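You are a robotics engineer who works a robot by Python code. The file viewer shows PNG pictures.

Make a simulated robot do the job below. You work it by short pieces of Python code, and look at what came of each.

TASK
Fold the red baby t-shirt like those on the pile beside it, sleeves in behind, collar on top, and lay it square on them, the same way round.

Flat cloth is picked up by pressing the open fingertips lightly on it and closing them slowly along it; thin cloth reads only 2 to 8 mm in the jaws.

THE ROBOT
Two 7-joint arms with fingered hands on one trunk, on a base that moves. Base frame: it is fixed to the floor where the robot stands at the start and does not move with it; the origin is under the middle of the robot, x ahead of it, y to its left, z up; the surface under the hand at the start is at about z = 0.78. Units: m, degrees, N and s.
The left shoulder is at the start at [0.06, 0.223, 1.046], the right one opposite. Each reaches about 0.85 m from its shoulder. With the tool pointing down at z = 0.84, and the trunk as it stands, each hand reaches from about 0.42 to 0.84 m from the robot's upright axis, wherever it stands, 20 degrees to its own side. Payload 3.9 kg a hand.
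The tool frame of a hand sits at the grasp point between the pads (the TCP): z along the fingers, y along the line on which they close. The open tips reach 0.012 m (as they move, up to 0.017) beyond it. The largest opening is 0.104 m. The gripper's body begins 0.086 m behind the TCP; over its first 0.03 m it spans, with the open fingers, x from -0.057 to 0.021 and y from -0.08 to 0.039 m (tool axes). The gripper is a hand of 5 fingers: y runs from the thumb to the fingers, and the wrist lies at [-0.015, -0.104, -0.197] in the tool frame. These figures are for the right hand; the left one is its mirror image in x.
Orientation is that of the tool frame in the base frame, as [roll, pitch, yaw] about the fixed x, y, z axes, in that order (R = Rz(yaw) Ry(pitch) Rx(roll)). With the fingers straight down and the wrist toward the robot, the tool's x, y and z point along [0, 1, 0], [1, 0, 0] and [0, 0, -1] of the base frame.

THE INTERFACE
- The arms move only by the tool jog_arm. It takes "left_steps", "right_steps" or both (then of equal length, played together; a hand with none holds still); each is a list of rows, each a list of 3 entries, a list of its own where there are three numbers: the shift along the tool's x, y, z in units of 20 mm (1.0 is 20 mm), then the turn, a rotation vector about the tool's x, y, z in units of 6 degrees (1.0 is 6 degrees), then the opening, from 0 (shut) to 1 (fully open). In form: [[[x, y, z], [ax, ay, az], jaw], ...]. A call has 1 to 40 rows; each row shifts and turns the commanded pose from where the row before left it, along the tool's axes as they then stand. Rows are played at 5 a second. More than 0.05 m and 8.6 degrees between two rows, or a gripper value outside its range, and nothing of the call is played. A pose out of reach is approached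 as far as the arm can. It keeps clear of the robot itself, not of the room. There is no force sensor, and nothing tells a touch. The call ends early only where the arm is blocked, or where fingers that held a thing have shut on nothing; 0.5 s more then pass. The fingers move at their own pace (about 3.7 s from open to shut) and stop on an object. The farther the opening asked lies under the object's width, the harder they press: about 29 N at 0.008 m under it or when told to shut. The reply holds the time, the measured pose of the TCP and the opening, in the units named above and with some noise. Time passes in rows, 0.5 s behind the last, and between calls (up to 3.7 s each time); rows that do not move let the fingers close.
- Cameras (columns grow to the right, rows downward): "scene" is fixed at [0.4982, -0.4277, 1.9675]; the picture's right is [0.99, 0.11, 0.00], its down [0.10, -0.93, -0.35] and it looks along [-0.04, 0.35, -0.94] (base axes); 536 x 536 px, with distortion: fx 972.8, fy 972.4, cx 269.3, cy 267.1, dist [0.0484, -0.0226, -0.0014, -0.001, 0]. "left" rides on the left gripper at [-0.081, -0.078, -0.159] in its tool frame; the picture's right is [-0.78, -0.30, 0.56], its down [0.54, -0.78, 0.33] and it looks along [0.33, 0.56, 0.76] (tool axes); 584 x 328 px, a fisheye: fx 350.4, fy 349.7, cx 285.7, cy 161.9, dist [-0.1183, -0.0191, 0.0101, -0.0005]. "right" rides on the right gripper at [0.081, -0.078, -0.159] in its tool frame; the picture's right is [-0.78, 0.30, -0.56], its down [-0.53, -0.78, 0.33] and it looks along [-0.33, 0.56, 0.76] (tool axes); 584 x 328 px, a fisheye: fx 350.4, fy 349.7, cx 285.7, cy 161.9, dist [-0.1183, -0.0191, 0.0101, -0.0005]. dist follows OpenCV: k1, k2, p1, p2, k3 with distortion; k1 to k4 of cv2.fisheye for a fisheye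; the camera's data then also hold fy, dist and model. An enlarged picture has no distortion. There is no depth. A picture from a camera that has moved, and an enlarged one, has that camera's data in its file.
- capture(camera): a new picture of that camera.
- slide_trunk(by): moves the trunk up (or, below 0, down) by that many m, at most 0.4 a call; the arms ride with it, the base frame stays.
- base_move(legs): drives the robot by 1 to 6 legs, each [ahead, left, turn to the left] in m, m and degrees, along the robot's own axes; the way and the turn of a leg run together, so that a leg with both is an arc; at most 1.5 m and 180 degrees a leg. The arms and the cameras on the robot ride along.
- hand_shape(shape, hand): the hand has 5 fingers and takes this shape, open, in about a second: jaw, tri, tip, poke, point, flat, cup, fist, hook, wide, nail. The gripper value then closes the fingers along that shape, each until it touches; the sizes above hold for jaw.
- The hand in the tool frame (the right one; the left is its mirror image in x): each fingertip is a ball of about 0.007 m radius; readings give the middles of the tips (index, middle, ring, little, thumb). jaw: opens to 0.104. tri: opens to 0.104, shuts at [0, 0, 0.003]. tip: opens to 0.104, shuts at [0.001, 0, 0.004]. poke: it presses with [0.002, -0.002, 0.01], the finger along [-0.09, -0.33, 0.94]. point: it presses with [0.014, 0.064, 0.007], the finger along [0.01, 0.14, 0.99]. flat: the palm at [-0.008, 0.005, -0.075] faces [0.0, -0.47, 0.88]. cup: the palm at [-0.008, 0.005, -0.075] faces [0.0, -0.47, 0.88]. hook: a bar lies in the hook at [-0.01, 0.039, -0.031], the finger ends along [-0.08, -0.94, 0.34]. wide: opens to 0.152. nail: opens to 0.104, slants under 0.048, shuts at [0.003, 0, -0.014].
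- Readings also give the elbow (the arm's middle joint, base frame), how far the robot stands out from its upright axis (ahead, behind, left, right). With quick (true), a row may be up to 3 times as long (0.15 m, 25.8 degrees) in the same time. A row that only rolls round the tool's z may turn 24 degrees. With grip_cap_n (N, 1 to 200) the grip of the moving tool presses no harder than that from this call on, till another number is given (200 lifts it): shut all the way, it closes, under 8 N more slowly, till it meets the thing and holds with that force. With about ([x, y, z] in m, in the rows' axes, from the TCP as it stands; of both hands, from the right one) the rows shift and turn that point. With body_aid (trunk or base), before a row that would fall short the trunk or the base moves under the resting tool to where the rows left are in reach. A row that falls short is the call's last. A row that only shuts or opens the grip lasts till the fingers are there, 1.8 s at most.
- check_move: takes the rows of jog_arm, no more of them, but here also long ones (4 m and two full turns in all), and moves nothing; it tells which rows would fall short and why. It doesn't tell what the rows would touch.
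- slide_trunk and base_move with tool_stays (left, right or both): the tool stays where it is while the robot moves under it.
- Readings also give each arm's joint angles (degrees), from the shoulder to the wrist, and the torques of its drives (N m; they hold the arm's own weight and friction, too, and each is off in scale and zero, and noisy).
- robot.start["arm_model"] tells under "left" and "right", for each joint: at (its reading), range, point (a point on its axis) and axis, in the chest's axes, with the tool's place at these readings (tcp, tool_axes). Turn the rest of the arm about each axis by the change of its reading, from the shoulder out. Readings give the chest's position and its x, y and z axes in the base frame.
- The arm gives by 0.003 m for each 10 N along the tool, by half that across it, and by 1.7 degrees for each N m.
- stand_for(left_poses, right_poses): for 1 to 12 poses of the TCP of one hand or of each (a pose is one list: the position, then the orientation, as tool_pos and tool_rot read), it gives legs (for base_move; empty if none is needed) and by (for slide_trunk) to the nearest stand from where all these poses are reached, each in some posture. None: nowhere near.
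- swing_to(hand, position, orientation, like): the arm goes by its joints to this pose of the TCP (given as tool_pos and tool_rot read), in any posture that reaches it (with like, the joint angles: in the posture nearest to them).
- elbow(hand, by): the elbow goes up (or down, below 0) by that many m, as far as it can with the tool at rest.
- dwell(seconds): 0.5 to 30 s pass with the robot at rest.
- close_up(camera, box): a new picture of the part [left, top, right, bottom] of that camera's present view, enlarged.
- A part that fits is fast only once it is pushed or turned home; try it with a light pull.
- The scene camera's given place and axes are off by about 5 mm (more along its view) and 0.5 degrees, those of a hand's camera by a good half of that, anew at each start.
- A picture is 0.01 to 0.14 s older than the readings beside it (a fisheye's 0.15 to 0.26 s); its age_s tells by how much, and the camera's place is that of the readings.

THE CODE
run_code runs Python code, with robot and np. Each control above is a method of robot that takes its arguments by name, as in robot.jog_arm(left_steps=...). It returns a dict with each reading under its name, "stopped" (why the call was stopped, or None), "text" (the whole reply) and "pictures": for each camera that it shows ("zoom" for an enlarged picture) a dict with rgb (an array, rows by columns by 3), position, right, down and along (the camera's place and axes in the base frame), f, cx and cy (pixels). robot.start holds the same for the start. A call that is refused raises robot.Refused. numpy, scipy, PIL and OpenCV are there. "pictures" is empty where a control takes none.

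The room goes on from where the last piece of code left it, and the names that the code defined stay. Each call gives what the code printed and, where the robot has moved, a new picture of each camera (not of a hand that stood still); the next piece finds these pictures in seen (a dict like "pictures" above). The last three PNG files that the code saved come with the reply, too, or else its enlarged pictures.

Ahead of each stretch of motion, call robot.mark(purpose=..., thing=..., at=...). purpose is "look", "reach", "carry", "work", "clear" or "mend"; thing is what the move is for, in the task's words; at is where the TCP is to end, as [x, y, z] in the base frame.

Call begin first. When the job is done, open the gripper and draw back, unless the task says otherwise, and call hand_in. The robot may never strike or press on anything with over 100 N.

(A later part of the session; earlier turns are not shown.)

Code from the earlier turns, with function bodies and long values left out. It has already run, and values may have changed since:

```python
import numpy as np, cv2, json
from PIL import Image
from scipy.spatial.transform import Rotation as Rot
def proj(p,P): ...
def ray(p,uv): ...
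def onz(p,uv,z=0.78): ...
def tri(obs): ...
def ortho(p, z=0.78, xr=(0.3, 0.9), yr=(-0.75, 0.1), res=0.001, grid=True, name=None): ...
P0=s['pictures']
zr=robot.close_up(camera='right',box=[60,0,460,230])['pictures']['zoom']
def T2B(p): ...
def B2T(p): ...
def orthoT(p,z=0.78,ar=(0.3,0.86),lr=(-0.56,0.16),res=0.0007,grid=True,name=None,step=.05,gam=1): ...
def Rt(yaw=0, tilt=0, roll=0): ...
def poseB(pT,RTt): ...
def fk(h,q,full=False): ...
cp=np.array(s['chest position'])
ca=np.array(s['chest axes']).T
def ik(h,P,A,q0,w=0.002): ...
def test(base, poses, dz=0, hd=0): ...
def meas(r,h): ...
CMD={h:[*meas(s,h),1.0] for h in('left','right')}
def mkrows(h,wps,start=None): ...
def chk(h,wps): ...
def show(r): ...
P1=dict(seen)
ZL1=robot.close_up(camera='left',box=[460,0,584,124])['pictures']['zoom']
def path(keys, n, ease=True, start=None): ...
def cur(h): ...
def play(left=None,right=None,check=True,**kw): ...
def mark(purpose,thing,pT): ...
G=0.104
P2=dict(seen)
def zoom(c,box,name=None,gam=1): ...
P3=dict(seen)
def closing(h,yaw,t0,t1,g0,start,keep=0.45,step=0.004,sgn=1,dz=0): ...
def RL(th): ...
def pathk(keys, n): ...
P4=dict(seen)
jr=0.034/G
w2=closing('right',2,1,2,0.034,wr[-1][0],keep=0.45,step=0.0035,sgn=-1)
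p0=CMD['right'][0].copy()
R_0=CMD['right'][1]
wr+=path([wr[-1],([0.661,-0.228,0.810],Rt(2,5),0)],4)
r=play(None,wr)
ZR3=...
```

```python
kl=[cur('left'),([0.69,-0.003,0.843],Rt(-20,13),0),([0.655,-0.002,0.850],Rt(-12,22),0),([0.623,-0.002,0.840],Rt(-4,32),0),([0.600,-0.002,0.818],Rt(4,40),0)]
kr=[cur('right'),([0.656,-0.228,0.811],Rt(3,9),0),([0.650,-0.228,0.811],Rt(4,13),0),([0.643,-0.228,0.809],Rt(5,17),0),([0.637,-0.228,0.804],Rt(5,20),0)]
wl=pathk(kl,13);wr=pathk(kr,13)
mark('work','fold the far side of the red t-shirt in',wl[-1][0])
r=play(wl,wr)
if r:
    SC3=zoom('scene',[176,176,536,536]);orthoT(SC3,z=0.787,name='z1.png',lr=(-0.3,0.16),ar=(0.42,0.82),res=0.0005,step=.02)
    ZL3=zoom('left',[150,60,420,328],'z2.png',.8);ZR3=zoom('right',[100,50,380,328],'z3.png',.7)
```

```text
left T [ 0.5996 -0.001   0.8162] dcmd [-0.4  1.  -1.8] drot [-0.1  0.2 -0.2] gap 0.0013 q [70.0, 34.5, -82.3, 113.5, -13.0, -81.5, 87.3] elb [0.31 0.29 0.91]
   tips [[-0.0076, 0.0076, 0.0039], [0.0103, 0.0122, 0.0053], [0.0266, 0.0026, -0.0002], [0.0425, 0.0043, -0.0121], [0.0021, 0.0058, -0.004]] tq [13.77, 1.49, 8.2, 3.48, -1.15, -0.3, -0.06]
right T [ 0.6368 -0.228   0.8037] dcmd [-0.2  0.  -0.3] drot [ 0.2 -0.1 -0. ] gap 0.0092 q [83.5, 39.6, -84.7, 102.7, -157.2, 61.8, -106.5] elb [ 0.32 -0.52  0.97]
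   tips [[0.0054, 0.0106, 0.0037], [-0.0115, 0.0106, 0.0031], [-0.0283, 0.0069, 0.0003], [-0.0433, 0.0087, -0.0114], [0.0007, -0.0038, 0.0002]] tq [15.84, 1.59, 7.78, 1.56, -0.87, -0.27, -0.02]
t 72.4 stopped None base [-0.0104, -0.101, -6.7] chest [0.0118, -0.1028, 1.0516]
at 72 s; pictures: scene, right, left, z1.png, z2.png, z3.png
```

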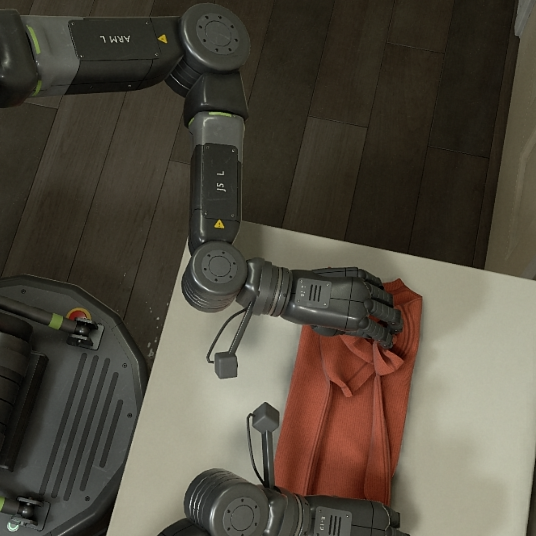

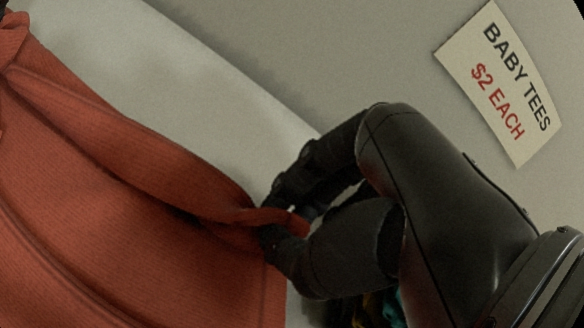

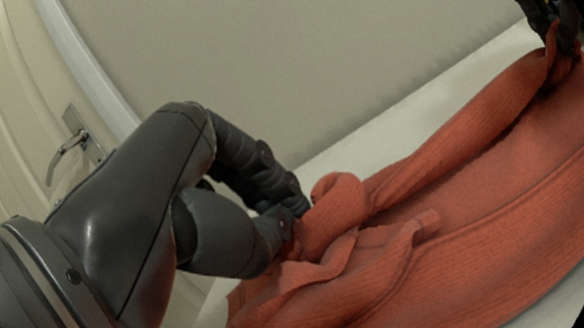

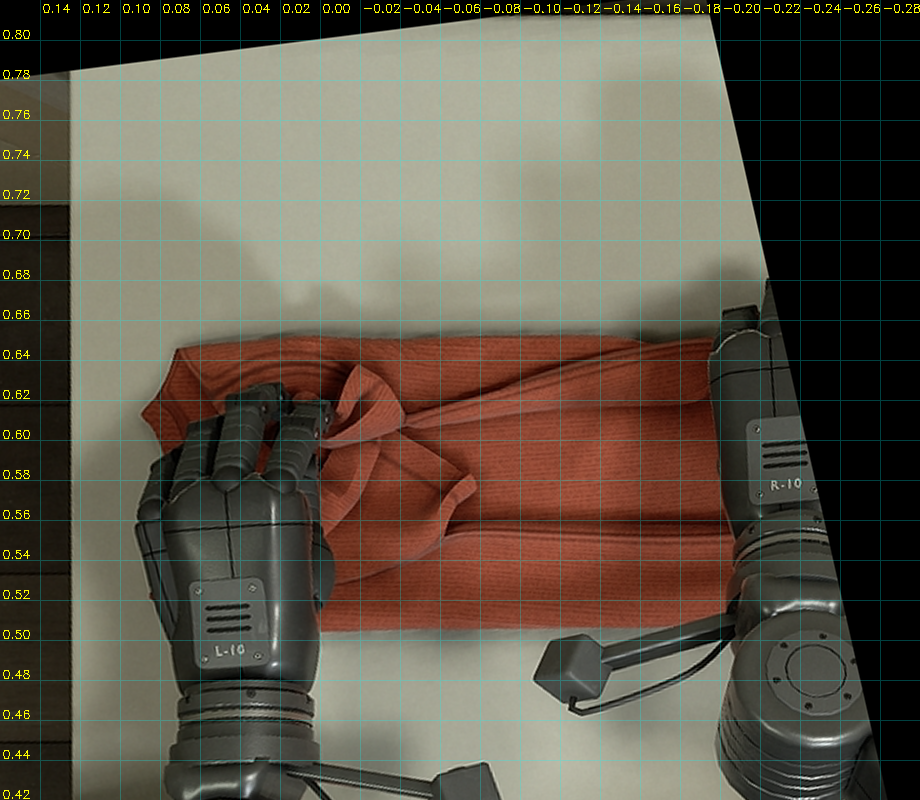

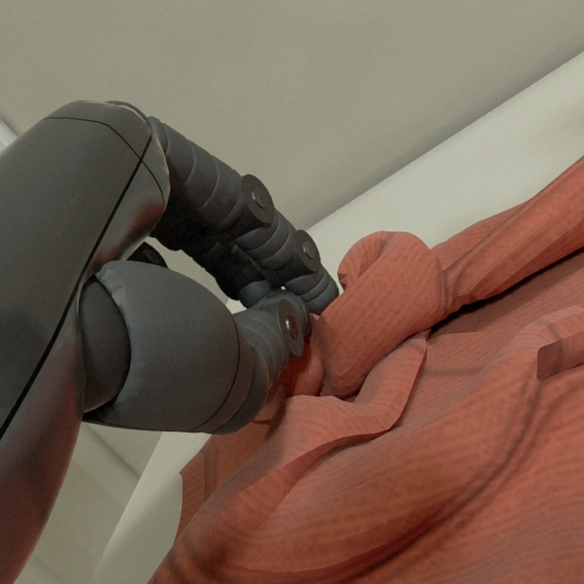

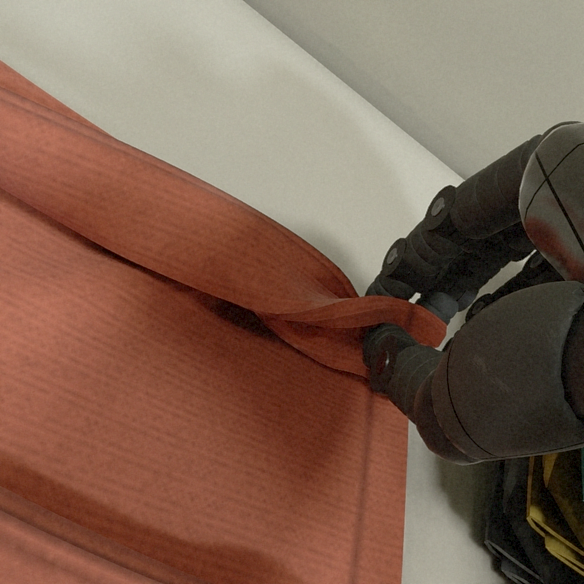

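```python
jo=0.04/G
wl=pathk([cur('left'),([0.597,-0.002,0.824],Rt(4,22),jo),([0.584,-0.003,0.826],Rt(4,0),jo)],10);wl=[(p,R,jo) for p,R,j in wl]
wr=pathk([cur('right'),([0.630,-0.228,0.807],Rt(4,8),jo),([0.619,-0.229,0.810],Rt(3,-6),jo)],10);wr=[(p,R,jo) for p,R,j in wr]
mark('work','fold the far side of the red t-shirt in',wl[-1][0])
r=play(wl,wr)
if r:
    SC3=zoom('scene',[176,176,536,536]);orthoT(SC3,z=0.787,name='z1.png',lr=(-0.3,0.16),ar=(0.42,0.82),res=0.0005,step=.02)
    ZL3=zoom('left',[150,60,420,328],'z2.png',.8);ZR3=zoom('right',[100,50,380,328],'z3.png',.7)
```

```text
left T [ 0.5833 -0.0023  0.8254] dcmd [-0.7  0.7 -0.6] drot [ 0.2  0.4 -0.2] gap 0.0406 q [80.9, 29.6, -68.7, 100.9, 41.1, -90.1, 65.9] elb [0.34 0.27 0.96]
   tips [[-0.0061, 0.0271, 0.0044], [0.0109, 0.027, 0.0039], [0.0284, 0.0274, -0.0002], [0.0428, 0.0304, -0.012], [-0.0003, -0.0286, 0.0029]] tq [15.17, 0.8, 8.3, 2.4, -0.88, 0.15, -0.08]
right T [ 0.6189 -0.2288  0.8104] dcmd [-0.1  0.2  0.4] drot [ 0.2 -0.3  0.2] gap 0.041 q [91.9, 32.9, -82.9, 88.7, -122.1, 73.4, -124.8] elb [ 0.34 -0.49  1.01]
   tips [[0.0062, 0.0263, 0.0038], [-0.0111, 0.027, 0.003], [-0.0284, 0.0279, 0.0006], [-0.0415, 0.03, -0.0125], [-0.0002, -0.0286, 0.0038]] tq [16.51, 0.42, 7.22, 0.71, -0.71, -0.53, 0.08]
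t 75.1 stopped None base [-0.0104, -0.101, -6.7] chest [0.0121, -0.1028, 1.052]
at 75 s; pictures: scene, right, left, z1.png, z2.png, z3.png
```

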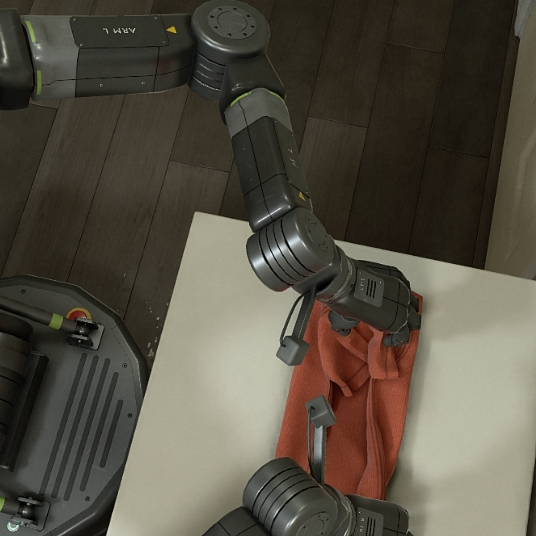

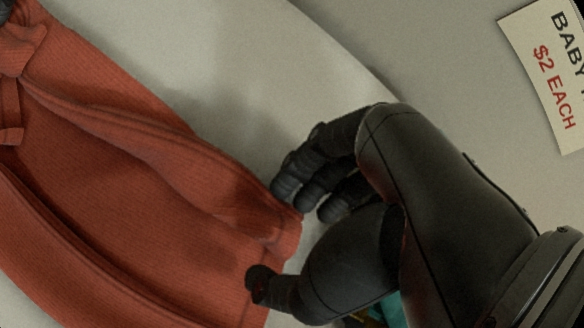

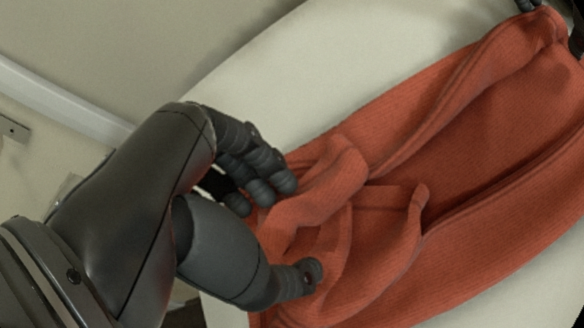

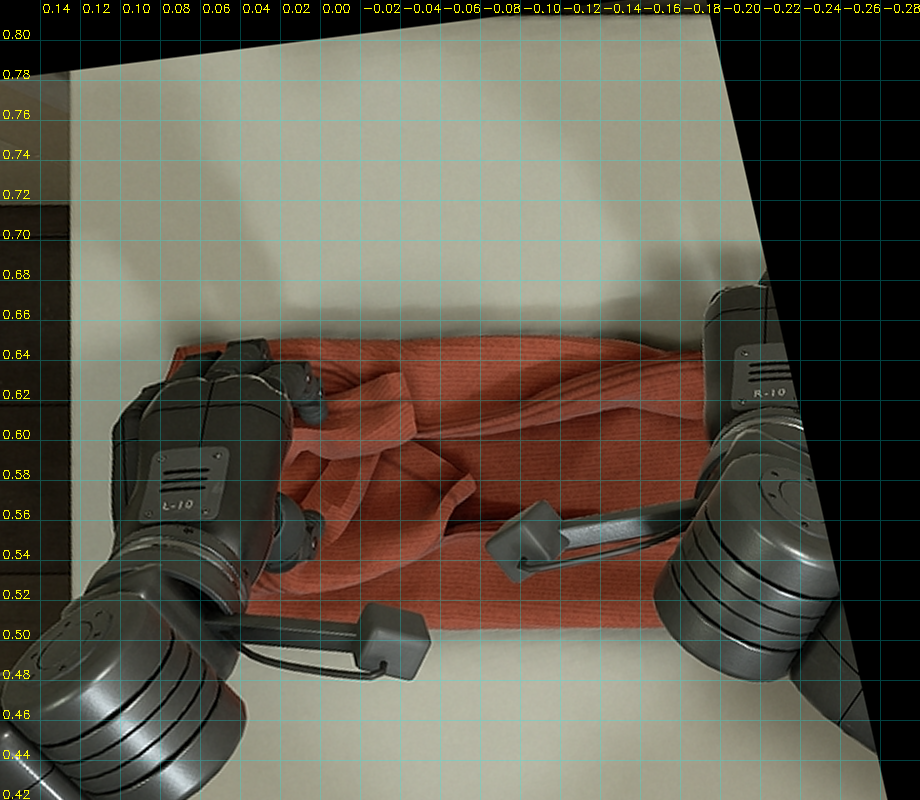

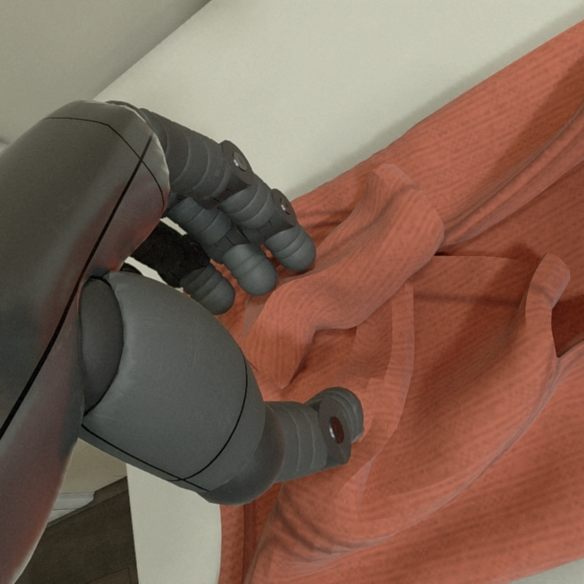

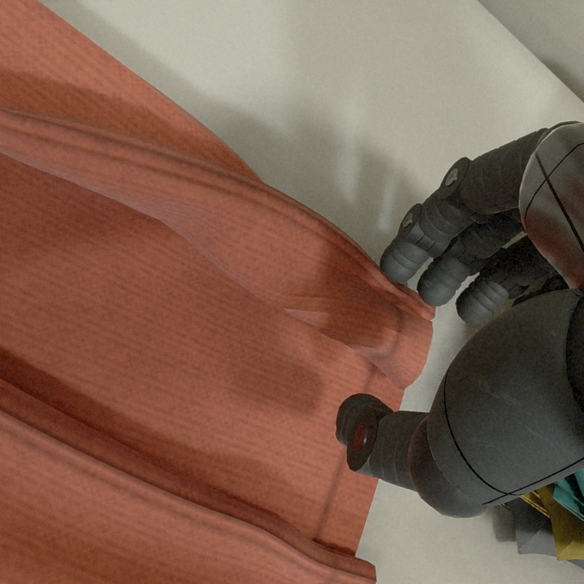

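```python
def fing(fA,L,fz,yaw,t,g=0.04):
    R=Rt(yaw,t);off=R@np.array([0,g/2+0.007,0.004])
    return (np.array([fA,L,fz])-off,R,g/G)
wr=pathk([cur('right'),fing(0.647,-0.226,0.8005,3,-13),fing(0.620,-0.226,0.7995,3,-15),fing(0.595,-0.226,0.7995,3,-15),fing(0.572,-0.228,0.805,3,-15),fing(0.56,-0.262,0.86,10,-8)],15)
wl=pathk([cur('left'),fing(0.628,-0.006,0.823,0,-10),fing(0.637,-0.008,0.812,0,-16)],12)
wl+=pathk([wl[-1],fing(0.635,-0.014,0.803,0,-20),fing(0.605,-0.016,0.805,0,-20),fing(0.575,-0.016,0.809,0,-20),fing(0.548,-0.016,0.814,0,-20),fing(0.535,-0.01,0.85,-10,-12)],15)
mark('work','smooth the far flap and sleeve of the red t-shirt',wl[-1][0])
r=play(wl,wr)
if r:
    SC3=zoom('scene',[176,176,536,536]);orthoT(SC3,z=0.787,name='z1.png',lr=(-0.3,0.16),ar=(0.42,0.82),res=0.0005,step=.02)
    ZL3=zoom('left',[150,0,480,328],'z2.png',.8);ZR3=zoom('right',[20,0,350,328],'z3.png',.7)
```

```text
left T [ 0.5092 -0.0053  0.8594] dcmd [-0.6  0.2 -0.1] drot [0.3 0.1 0.1] gap 0.0406 q [84.0, 32.3, -64.1, 107.9, 59.8, -97.2, 55.9] elb [0.34 0.28 0.98]
   tips [[-0.0061, 0.0271, 0.0044], [0.0109, 0.027, 0.0039], [0.0284, 0.0274, -0.0002], [0.0428, 0.0304, -0.012], [-0.0003, -0.0286, 0.0029]] tq [15.3, 0.19, 8.41, 1.35, -0.46, -0.03, -0.1]
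right T [ 0.5336 -0.2673  0.8671] dcmd [-0.6 -0.7 -0.6] drot [ 0.  -0.1  0. ] gap 0.0411 q [95.9, 46.6, -78.7, 108.6, -112.9, 80.5, -128.2] elb [ 0.3  -0.55  1.03]
   tips [[0.0062, 0.0263, 0.0038], [-0.0111, 0.027, 0.003], [-0.0284, 0.0279, 0.0006], [-0.0415, 0.03, -0.0125], [-0.0002, -0.0286, 0.0038]] tq [14.4, 0.3, 7.2, 0.1, -0.57, -0.49, 0.01]
t 81.4 stopped None base [-0.0103, -0.101, -6.7] chest [0.0118, -0.103, 1.0517]
at 81 s; pictures: scene, right, left, z1.png, z2.png, z3.png
```

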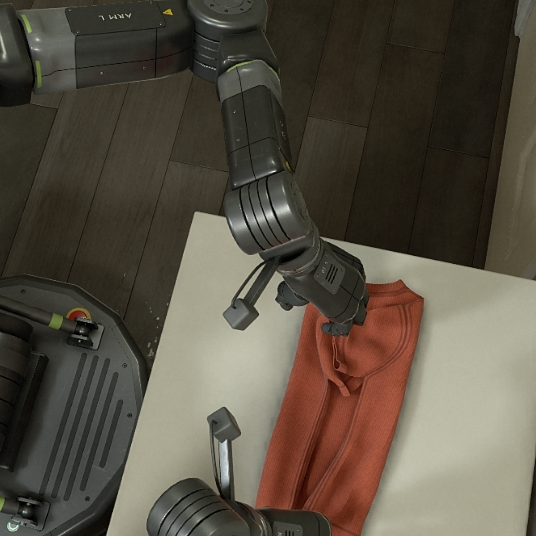

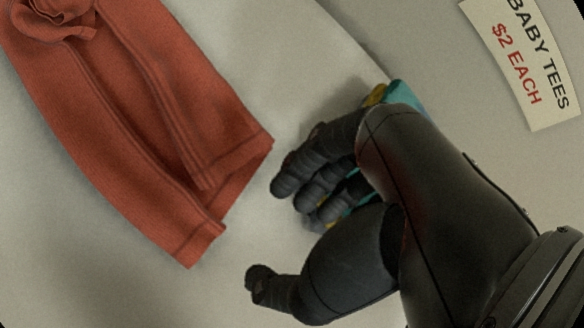

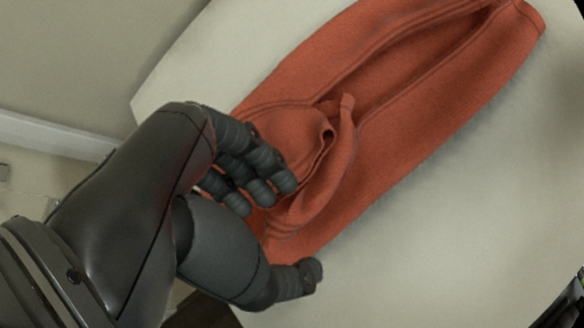

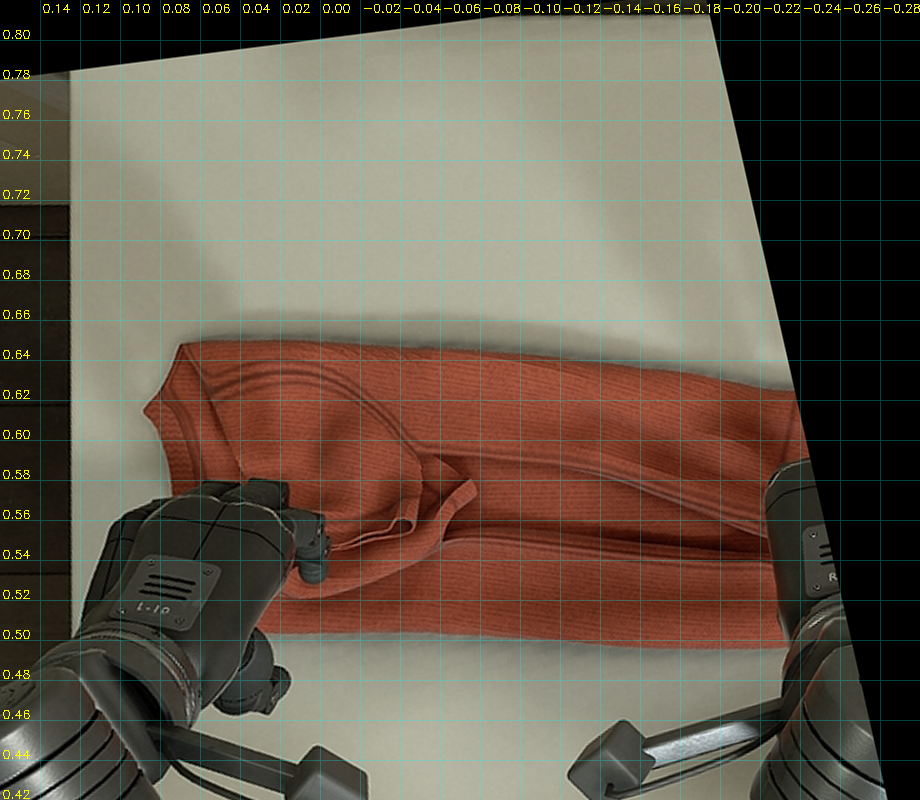

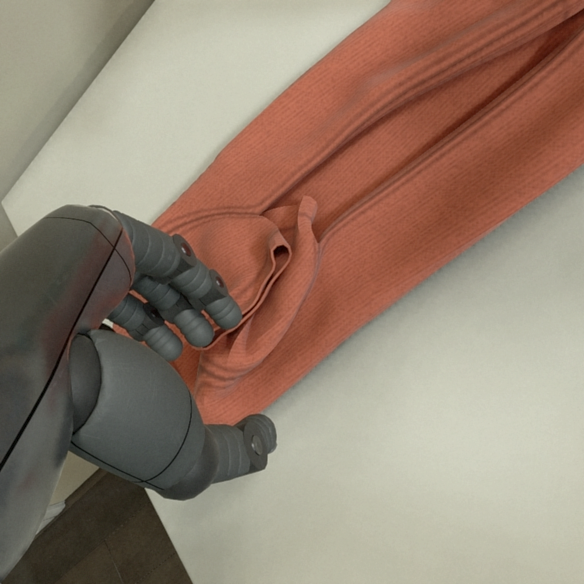

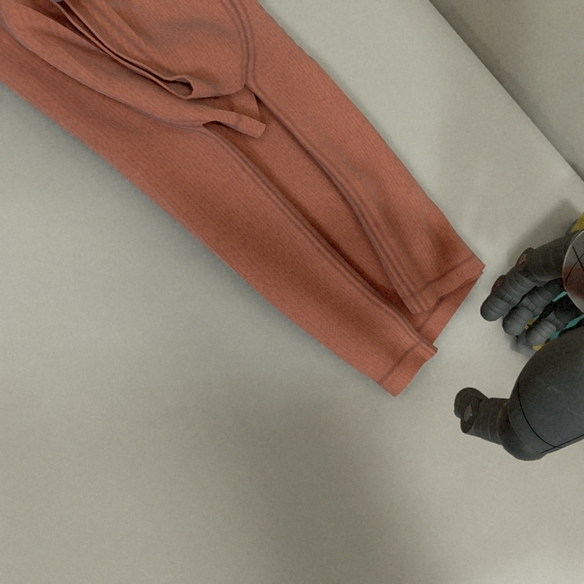

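```python
P5=dict(seen)
orthoT(ZR3,z=0.787,name='z1.png',lr=(-0.32,0.04),ar=(0.44,0.72),res=0.0005,step=.02,gam=.8)
ZL5=zoom('left',[400,0,584,150],'z2.png',.8);ZR5=zoom('right',[150,120,310,280],'z3.png',.8)
chk('left',[([0.56,-.235,0.79],Rt(-93)),([0.565,-.08,0.94],Rt(-92,25)),([0.575,.06,0.82],Rt(-90,45))])
chk('left',[([0.575,.06,0.82],Rt(30)),([0.575,-.07,0.82],Rt(45)),([0.575,-.07,0.79],Rt(60)),([0.575,-.07,0.79],Rt(75)),([0.575,-.07,0.79],Rt(88))])
```

```text
left every row is in reach
left fingertips at the last pose, as now bent (base frame): [[0.569, -0.028, 0.836], [0.586, -0.03, 0.836], [0.603, -0.03, 0.839], [0.619, -0.025, 0.849], [0.579, 0.01, 0.798]]
left every row is in reach
left fingertips at the last pose, as now bent (base frame): [[0.572, -0.11, 0.785], [0.555, -0.108, 0.785], [0.539, -0.104, 0.79], [0.524, -0.1, 0.802], [0.558, -0.164, 0.786]]
at 81 s; pictures: scene, z1.png, z2.png, z3.png
```

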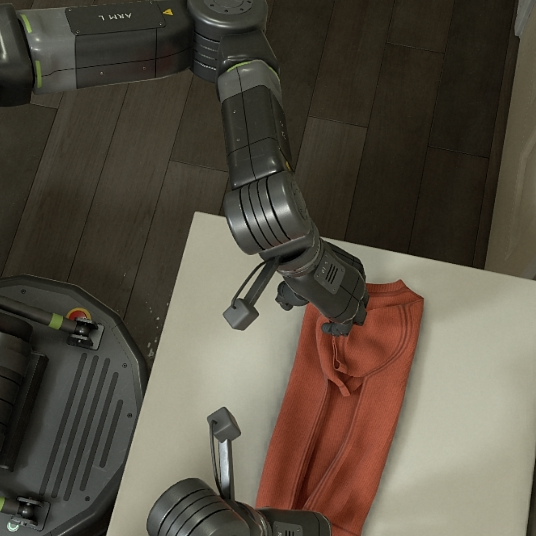

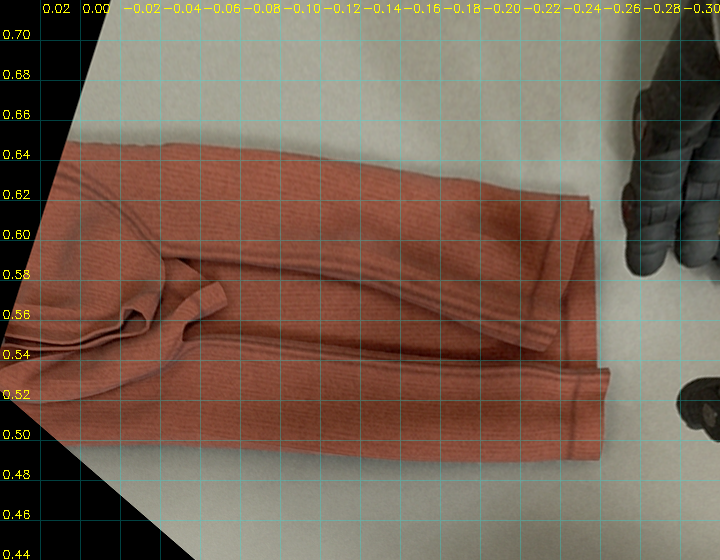

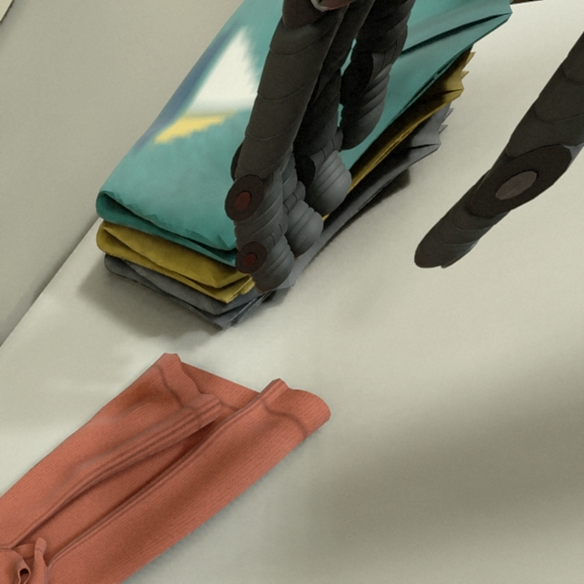

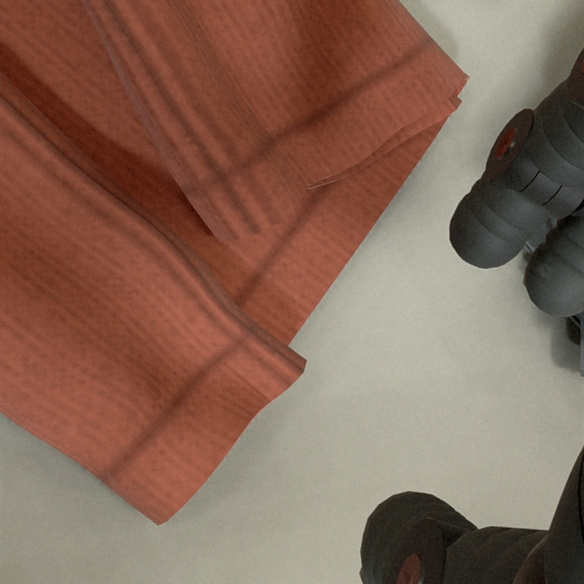

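```python
def testL(base,hd,poses):
    Rb=Rot.from_euler('z',hd,degrees=True).as_matrix();q=np.array([84.0,32.3,-64.1,107.9,59.8,-97.2,55.9])
    for p,R in poses:
        pl=Rb.T@(np.array(p)-np.r_[base,0]);Rl=Rb.T@R
        q,e,ea=ik('left',ca.T@(pl-cp),ca.T@Rl,q)
        el=Rb@(cp+ca@fk('left',q,True)[2][3])+np.r_[base,0]
        print('  ',p,q.round(0),'err %.3f %.1f'%(e,ea),'elbow',el.round(2))
PS=[([0.55,-.24,0.79],Rt(87)),([0.56,-.08,0.94],Rt(88,-20)),([0.57,.06,0.815],Rt(90,-35)),([0.57,-.06,0.795],Rt(88)),([0.57,-.03,1.0],Rt(70)),([0.6,-.37,1.0],Rt(-4)),([0.76,-.38,0.85],Rt(-4))]
for b,hd in [((0.03,-0.36),0),((0.05,-0.33),0),((0.0,-0.42),0),((0.02,-0.33),-10),((0.07,-0.36),10)]:
    print(b,hd);testL(b,hd,PS)
a=zoom('left',[484,0,584,100],'z1.png',.7)
a=zoom('right',[400,60,584,244],'z2.png',.6)
Image.fromarray(P2['left']['rgb']).resize((1168,656)).save('z3.png')
```

```text
(0.03, -0.36) 0
   [0.55, -0.24, 0.79] [ 102.   15. -103.   86.   78. -112.  156.] err 0.000 0.0 elbow [ 0.41 -0.07  1.05]
   [0.56, -0.08, 0.94] [ 114.   47.  -90.   91.   87. -111.  130.] err 0.000 0.0 elbow [0.32 0.09 1.1 ]
   [0.57, 0.06, 0.815] [100.  63. -92.  77.  89. -89. 105.] err 0.000 0.0 elbow [0.26 0.14 1.05]
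   [0.57, -0.06, 0.795] [ 102.   40. -102.   92.   67. -107.  139.] err 0.000 0.0 elbow [0.35 0.06 1.05]
   [0.57, -0.03, 1.0] [ 128.   46. -102.   95.   75. -112.  109.] err 0.000 0.0 elbow [0.3  0.09 1.15]
   [0.6, -0.37, 1.0] [121.  16. -91.  88.  76. -82.  69.] err 0.000 0.0 elbow [ 0.39 -0.07  1.16]
   [0.76, -0.38, 0.85] [102.  -3. -96.  38.  71. -59.  44.] err 0.000 0.0 elbow [ 0.42 -0.17  1.06]
(0.05, -0.33) 0
   [0.55, -0.24, 0.79] [ 103.   11. -104.   87.   82. -112.  161.] err 0.000 0.0 elbow [ 0.43 -0.06  1.06]
   [0.56, -0.08, 0.94] [ 115.   46.  -91.   97.   90. -112.  137.] err 0.000 0.0 elbow [0.34 0.11 1.11]
   [0.57, 0.06, 0.815] [102.  65. -94.  87.  89. -88. 112.] err 0.000 0.0 elbow [0.27 0.18 1.05]
   [0.57, -0.06, 0.795] [ 103.   38. -104.   97.   71. -109.  145.] err 0.000 0.0 elbow [0.38 0.08 1.06]
   [0.57, -0.03, 1.0] [ 132.   44. -106.  100.   80. -112.  116.] err 0.000 0.0 elbow [0.32 0.11 1.17]
   [0.6, -0.37, 1.0] [124.  12. -94.  88.  78. -81.  74.] err 0.000 0.0 elbow [ 0.41 -0.06  1.18]
   [0.76, -0.38, 0.85] [ 104.   -5. -100.   42.   73.  -60.   51.] err 0.000 0.0 elbow [ 0.43 -0.15  1.07]
(0.0, -0.42) 0
   [0.55, -0.24, 0.79] [  99.   22.  -99.   84.   70. -112.  146.] err 0.000 0.0 elbow [ 0.37 -0.09  1.04]
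   [0.56, -0.08, 0.94] [ 112.   49.  -87.   81.   80. -111.  117.] err 0.000 0.0 elbow [0.29 0.04 1.09]
   [0.57, 0.06, 0.815] [ 97.  57. -86.  58.  86. -90.  90.] err 0.000 0.0 elbow [0.25 0.07 1.04]
   [0.57, -0.06, 0.795] [  98.   44.  -97.   84.   60. -105.  127.] err 0.000 0.0 elbow [0.31 0.01 1.04]
   [0.57, -0.03, 1.0] [ 119.   49.  -91.   85.   63. -112.   95.] err 0.000 0.0 elbow [0.28 0.04 1.12]
   [0.6, -0.37, 1.0] [114.  23. -83.  86.  70. -85.  60.] err 0.000 0.0 elbow [ 0.36 -0.09  1.12]
   [0.76, -0.38, 0.85] [ 99.  -0. -86.  30.  68. -59.  32.] err 0.000 0.0 elbow [ 0.39 -0.22  1.04]
(0.02, -0.33) -10
   [0.55, -0.24, 0.79] [ 103.   24. -105.   91.   82. -112.  162.] err 0.000 0.0 elbow [ 0.44 -0.06  1.06]
   [0.56, -0.08, 0.94] [ 119.   58.  -95.   99.   90. -112.  136.] err 0.000 0.0 elbow [0.34 0.11 1.11]
   [0.57, 0.06, 0.815] [ 107.   77. -101.   87.   90.  -87.  110.] err 0.000 0.0 elbow [0.26 0.17 1.05]
   [0.57, -0.06, 0.795] [ 107.   50. -109.   99.   72. -107.  146.] err 0.000 0.0 elbow [0.38 0.08 1.07]
   [0.57, -0.03, 1.0] [ 140.   55. -115.  101.   80. -112.  115.] err 0.000 0.0 elbow [0.32 0.1  1.17]
   [0.6, -0.37, 1.0] [ 128.   23. -101.   92.   80.  -79.   75.] err 0.000 0.0 elbow [ 0.41 -0.06  1.19]
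   [0.76, -0.38, 0.85] [ 107.    9. -106.   49.   75.  -59.   55.] err 0.000 0.0 elbow [ 0.44 -0.15  1.08]
(0.07, -0.36) 10
   [0.55, -0.24, 0.79] [ 102.    4. -103.   85.   78. -112.  156.] err 0.000 0.0 elbow [ 0.41 -0.07  1.05]
   [0.56, -0.08, 0.94] [ 113.   36.  -88.   91.   88. -111.  131.] err 0.000 0.0 elbow [0.32 0.09 1.11]
   [0.57, 0.06, 0.815] [ 99.  53. -90.  79.  87. -90. 106.] err 0.000 0.0 elbow [0.26 0.15 1.04]
   [0.57, -0.06, 0.795] [ 101.   29. -101.   92.   67. -108.  139.] err 0.000 0.0 elbow [0.36 0.06 1.05]
   [0.57, -0.03, 1.0] [ 124.   36.  -96.   95.   75. -112.  110.] err 0.000 0.0 elbow [0.31 0.09 1.16]
   [0.6, -0.37, 1.0] [120.   5. -86.  87.  75. -83.  69.] err 0.000 0.0 elbow [ 0.39 -0.07  1.16]
   [0.76, -0.38, 0.85] [101. -14. -94.  37.  70. -60.  44.] err 0.000 0.0 elbow [ 0.42 -0.18  1.05]
at 81 s; pictures: z1.png, z2.png, z3.png
```

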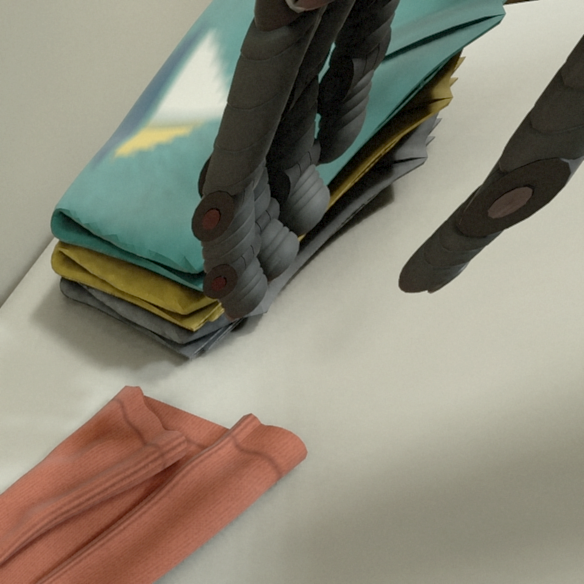

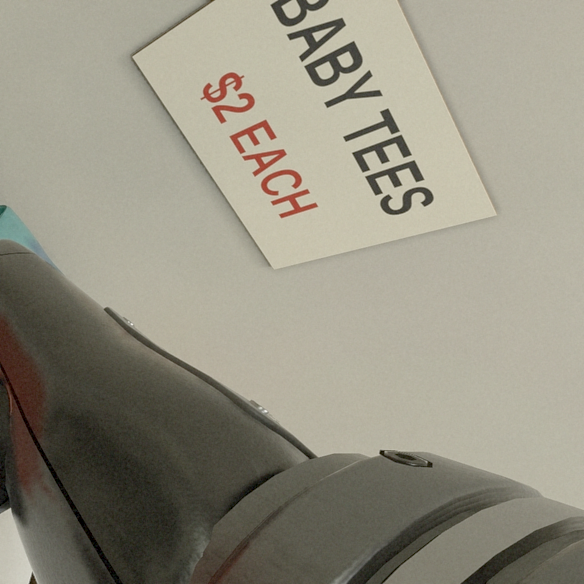

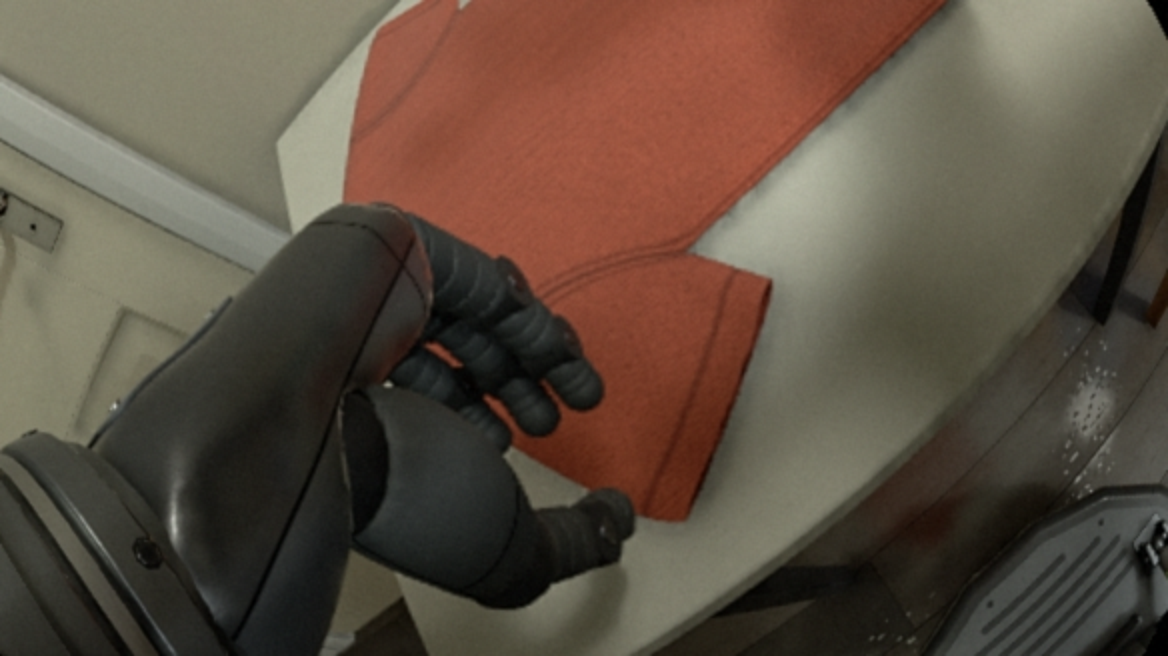

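```python
print('dark leg',B2T(onz(P2['left'],(551,162),0)),'orange',B2T(onz(P2['left'],(579,163),0)))
print('base front pts',[B2T(onz(P2['left'],uv,0.2)).round(2) for uv in [(470,310),(510,268),(545,247),(583,244)]])
for nm,pp in dict(a=P4['left'],b=P3['left'],c=P1['left'],d=P0['right'],e=P2['right']).items(): pass
a=orthoT(P0['right'],z=0.78,ar=(0.1,0.9),lr=(-1.1,-0.2),res=0.002,step=.1)
b=orthoT(zr,z=0.78,ar=(0.1,0.9),lr=(-1.1,-0.2),res=0.002,step=.1)
c=orthoT(ZL1,z=0.78,ar=(0.1,0.9),lr=(-1.1,-0.2),res=0.002,step=.1)
d=orthoT(P2['right'],z=0.78,ar=(0.1,0.9),lr=(-1.1,-0.2),res=0.002,step=.1)
Image.fromarray(np.vstack([np.hstack([a,b]),np.hstack([c,d])])).save('z1.png')
a=zoom('left',[404,0,584,328],'z2.png',.6)
a=zoom('left',[330,0,584,328],'z3.png',.6)
```

```text
dark leg [ 0.3853 -0.4654  0.    ] orange [ 0.2928 -0.5557  0.    ]
base front pts [array([ 0.25, -0.01,  0.2 ]), array([ 0.26, -0.14,  0.2 ]), array([ 0.23, -0.24,  0.2 ]), array([ 0.13, -0.33,  0.2 ])]
at 81 s; pictures: z1.png, z2.png, z3.png
```

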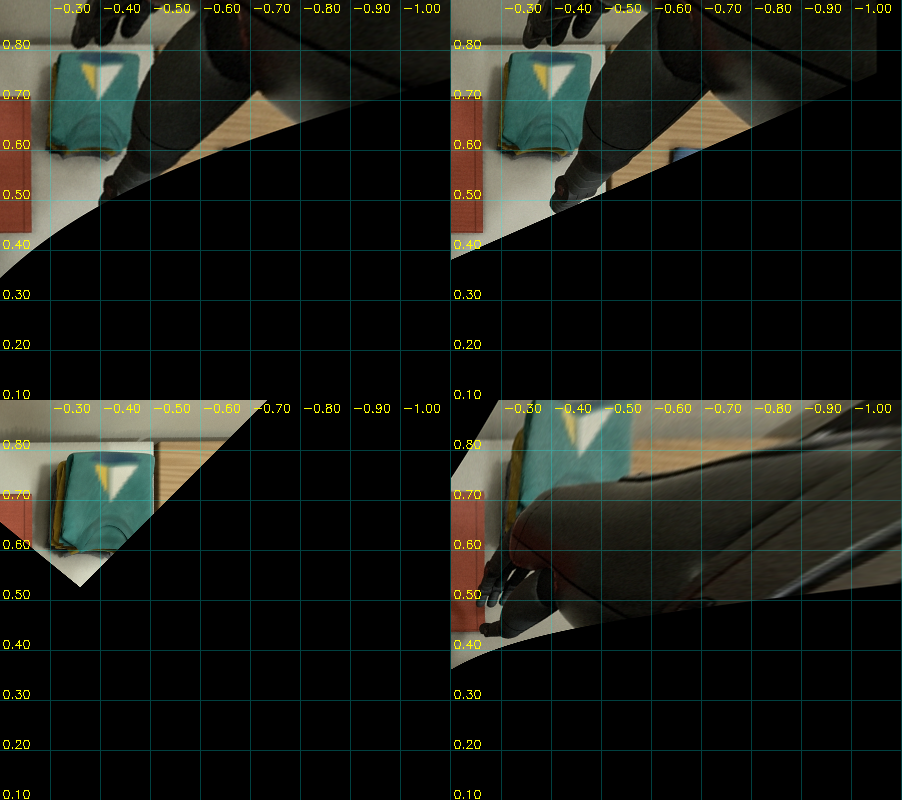

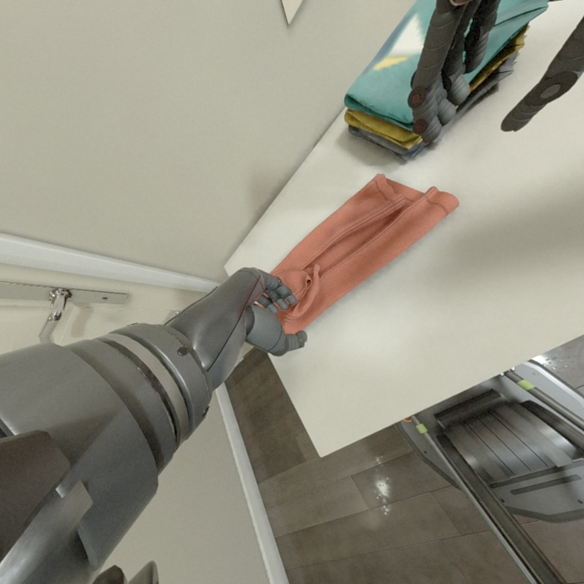

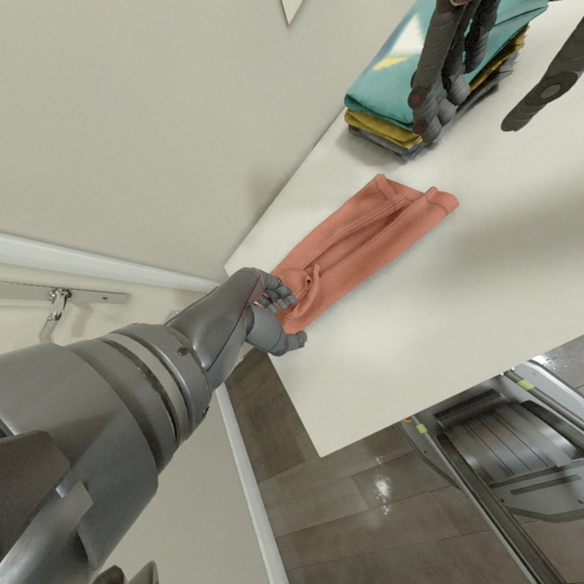

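```python
base=np.array([0.0015,-0.1015,0]);cpl=np.array([0.0226,0,1.052])
def toC(p,R): return ca.T@(np.array(p)-base-cpl),ca.T@R
def fromC(P): return base+cpl+ca@P
q=np.array([85,45,-75,100,70,-50,-20.]);QS=[]
for p,R in [([0.543,-.243,0.89],Rt(87)),([0.543,-.243,0.79],Rt(87)),([0.553,-.085,0.91],Rt(88,-10)),([0.562,.03,0.82],Rt(90,-22)),([0.57,.07,0.82],Rt(90,10)),([0.575,-.06,0.795],Rt(90)),([0.575,-.03,1.0],Rt(80)),([0.6,-.37,1.0],Rt(-4)),([0.765,-.38,0.85],Rt(-4))]:
    q,e,ea=ik('right',*toC(p,R),q);QS.append(q);print(p,q.round(0),round(e,4),round(ea,1),fromC(fk('right',q,True)[2][3]).round(2))
q0=np.array(r['right_joint angles'])
for t in np.linspace(0,1,11):
    P,A,pts=fk('right',q0+(QS[0]-q0)*t,True)
    print(round(t,1),fromC(P).round(3),'cam',fromC(P+A@[0.081,-0.078,-0.159]).round(2),'z',(ca@A[:,2]).round(2))
```

```text
[0.543, -0.243, 0.89] [ 89.  40. -65.  84. 106. -80. -45.] 0.0 0.0 [ 0.32 -0.52  1.  ]
[0.543, -0.243, 0.79] [ 79.  41. -68.  84. 102. -72. -51.] 0.0 0.0 [ 0.31 -0.52  0.96]
[0.553, -0.085, 0.91] [ 99.  14. -73.  71.  97. -82. -32.] 0.0 0.0 [ 0.38 -0.38  1.04]
[0.562, 0.03, 0.82] [ 97. -16. -82.  35.  90. -81. -40.] 0.0 0.0 [ 0.37 -0.21  1.03]
[0.57, 0.07, 0.82] [ 85.  -3. -69.  51.  96. -62. -46.] 0.0 0.0 [ 0.38 -0.29  0.97]
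[0.575, -0.06, 0.795] [ 84.  13. -72.  64.  95. -69. -45.] 0.0 0.0 [ 0.38 -0.38  0.97]
[0.575, -0.03, 1.0] [105.   7. -67.  60.  99. -80. -25.] 0.0 0.0 [ 0.39 -0.35  1.08]
[0.6, -0.37, 1.0] [103.  49. -66.  93.  66. -90.  43.] 0.0 0.0 [ 0.29 -0.56  1.06]
[0.765, -0.38, 0.85] [ 94.  25. -71.  42.  61. -62.  22.] 0.0 0.0 [ 0.36 -0.45  1.02]
0.0 [ 0.532 -0.266  0.869] cam [ 0.46 -0.2   1.04] z [-0.13 -0.02 -0.99]
0.1 [ 0.5   -0.172  0.899] cam [ 0.47 -0.19  1.09] z [-0.34  0.45 -0.83]
0.2 [ 0.488 -0.106  0.976] cam [ 0.51 -0.21  1.14] z [-0.44  0.81 -0.4 ]
0.3 [ 0.513 -0.085  1.072] cam [ 0.55 -0.26  1.16] z [-0.33  0.93  0.15]
0.4 [ 0.573 -0.11   1.148] cam [ 0.59 -0.3   1.14] z [-0.01  0.8   0.61]
0.5 [ 0.651 -0.166  1.172] cam [ 0.61 -0.34  1.09] z [0.43 0.47 0.77]
0.6 [ 0.715 -0.227  1.136] cam [ 0.61 -0.35  1.04] z [0.81 0.11 0.57]
0.7 [ 0.74  -0.269  1.054] cam [ 0.57 -0.35  0.99] z [ 0.98 -0.15  0.1 ]
0.8 [ 0.713 -0.279  0.964] cam [ 0.53 -0.33  0.98] z [ 0.87 -0.22 -0.45]
0.9 [ 0.64  -0.264  0.901] cam [ 0.48 -0.32  1.  ] z [ 0.5  -0.13 -0.86]
1.0 [ 0.543 -0.243  0.89 ] cam [ 0.46 -0.32  1.05] z [ 0. -0. -1.]
at 81 s; pictures: none, as the robot has not moved
```

```python
wl=path([cur('left'),([0.47,0.10,0.93],Rt(-25,0),jo),([0.45,0.24,0.95],Rt(-38,8),jo)],12)
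wr=path([cur('right'),([0.52,-0.262,0.915],Rt(22,-3),jo)],12)
mark('clear','red t-shirt',wl[-1][0])
r=play(wl,wr)
if r:
    pz=poseB([0.543,-0.243,0.90],Rt(87,2))
    mark('reach','hem of the red t-shirt',[0.543,-0.243,0.90])
    r=robot.swing_to(hand='right',position=[float(x) for x in pz[:3]],orientation=[float(x) for x in pz[3:]],like=[float(x) for x in QS[0]])
    CMD['right']=[np.array([0.543,-0.243,0.90]),Rt(87,2),jo]
    show(r)
```

```text
left T [0.449  0.2405 0.95  ] dcmd [-1.   0.5  0. ] drot [-0.3  0.3  0.2] gap 0.0406 q [66.6, 88.2, -39.3, 115.3, 105.0, -61.8, -10.9] elb [0.09 0.45 1.05]
   tips [[-0.0061, 0.0271, 0.0044], [0.0109, 0.027, 0.0039], [0.0284, 0.0274, -0.0002], [0.0428, 0.0304, -0.012], [-0.0003, -0.0286, 0.0029]] tq [6.07, 5.85, 8.42, -0.56, -0.02, 0.54, -0.07]
right T [ 0.5183 -0.2625  0.915 ] dcmd [-1.7 -0.5  0. ] drot [-0.1 -0.1 -0.3] gap 0.0411 q [99.5, 50.7, -75.8, 113.0, -107.1, 76.8, -138.9] elb [ 0.28 -0.56  1.05]
   tips [[0.0062, 0.0263, 0.0038], [-0.0111, 0.027, 0.003], [-0.0284, 0.0279, 0.0006], [-0.0415, 0.03, -0.0125], [-0.0002, -0.0286, 0.0038]] tq [13.58, 0.32, 7.27, -0.45, -0.53, -0.63, 0.0]
t 85.1 stopped None base [-0.0103, -0.101, -6.7] chest [0.0103, -0.1016, 1.0524]
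left T [0.4494 0.2405 0.9497] dcmd [-0.6  0.5 -0.3] drot [-0.3  0.3  0.2] gap 0.0406 q [66.6, 88.2, -39.3, 115.4, 105.0, -61.9, -10.9] elb [0.09 0.45 1.05]
   tips [[-0.0061, 0.0271, 0.0044], [0.0109, 0.027, 0.0039], [0.0284, 0.0274, -0.0002], [0.0428, 0.0304, -0.012], [-0.0003, -0.0286, 0.0029]] tq [6.31, 5.82, 8.44, -0.28, 0.05, 0.59, -0.1]
right T [ 0.5428 -0.2428  0.9   ] dcmd [-0.2  0.2  0. ] drot [ 0.   0.1 -0.1] gap 0.0411 q [87.4, 40.4, -61.0, 84.5, 105.7, -81.7, -44.5] elb [ 0.32 -0.52  1.  ]
   tips [[0.0062, 0.0263, 0.0038], [-0.0111, 0.027, 0.003], [-0.0284, 0.0279, 0.0006], [-0.0415, 0.03, -0.0125], [-0.0002, -0.0286, 0.0038]] tq [16.47, 1.72, 7.01, 1.03, 0.58, 0.4, 0.0]
t 90.7 stopped None base [-0.0103, -0.101, -6.7] chest [0.0108, -0.1016, 1.052]
at 91 s; pictures: scene, right, left
```

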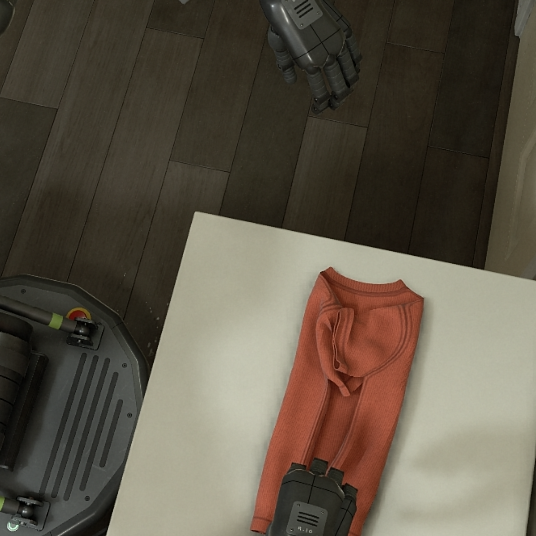

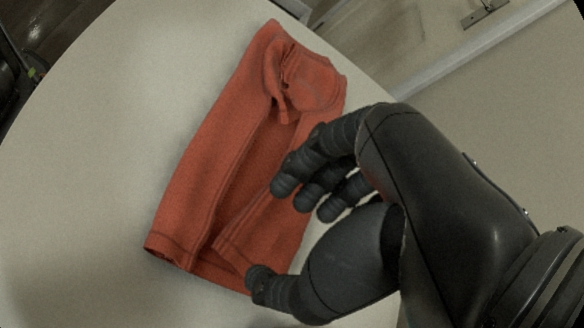

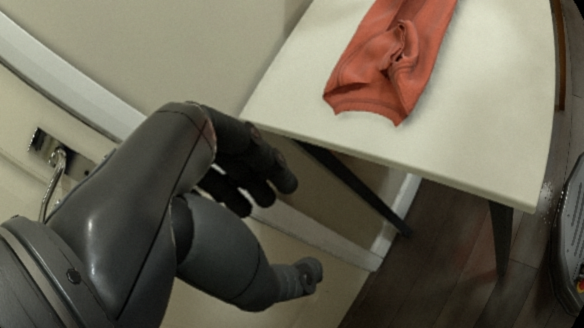

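```python
P6=dict(seen)
ZR6=zoom('right',[120,150,300,328],'z2.png',.8)
orthoT(ZR6,z=0.785,name='z3.png',lr=(-0.30,-0.12),ar=(0.46,0.66),res=0.00035,step=.02,gam=.8)
SC3=zoom('scene',[176,176,536,536]);orthoT(SC3,z=0.787,name='z1.png',lr=(-0.3,0.16),ar=(0.44,0.70),res=0.0005,step=.02)
```

```text
at 91 s; pictures: z2.png, z3.png, z1.png
```

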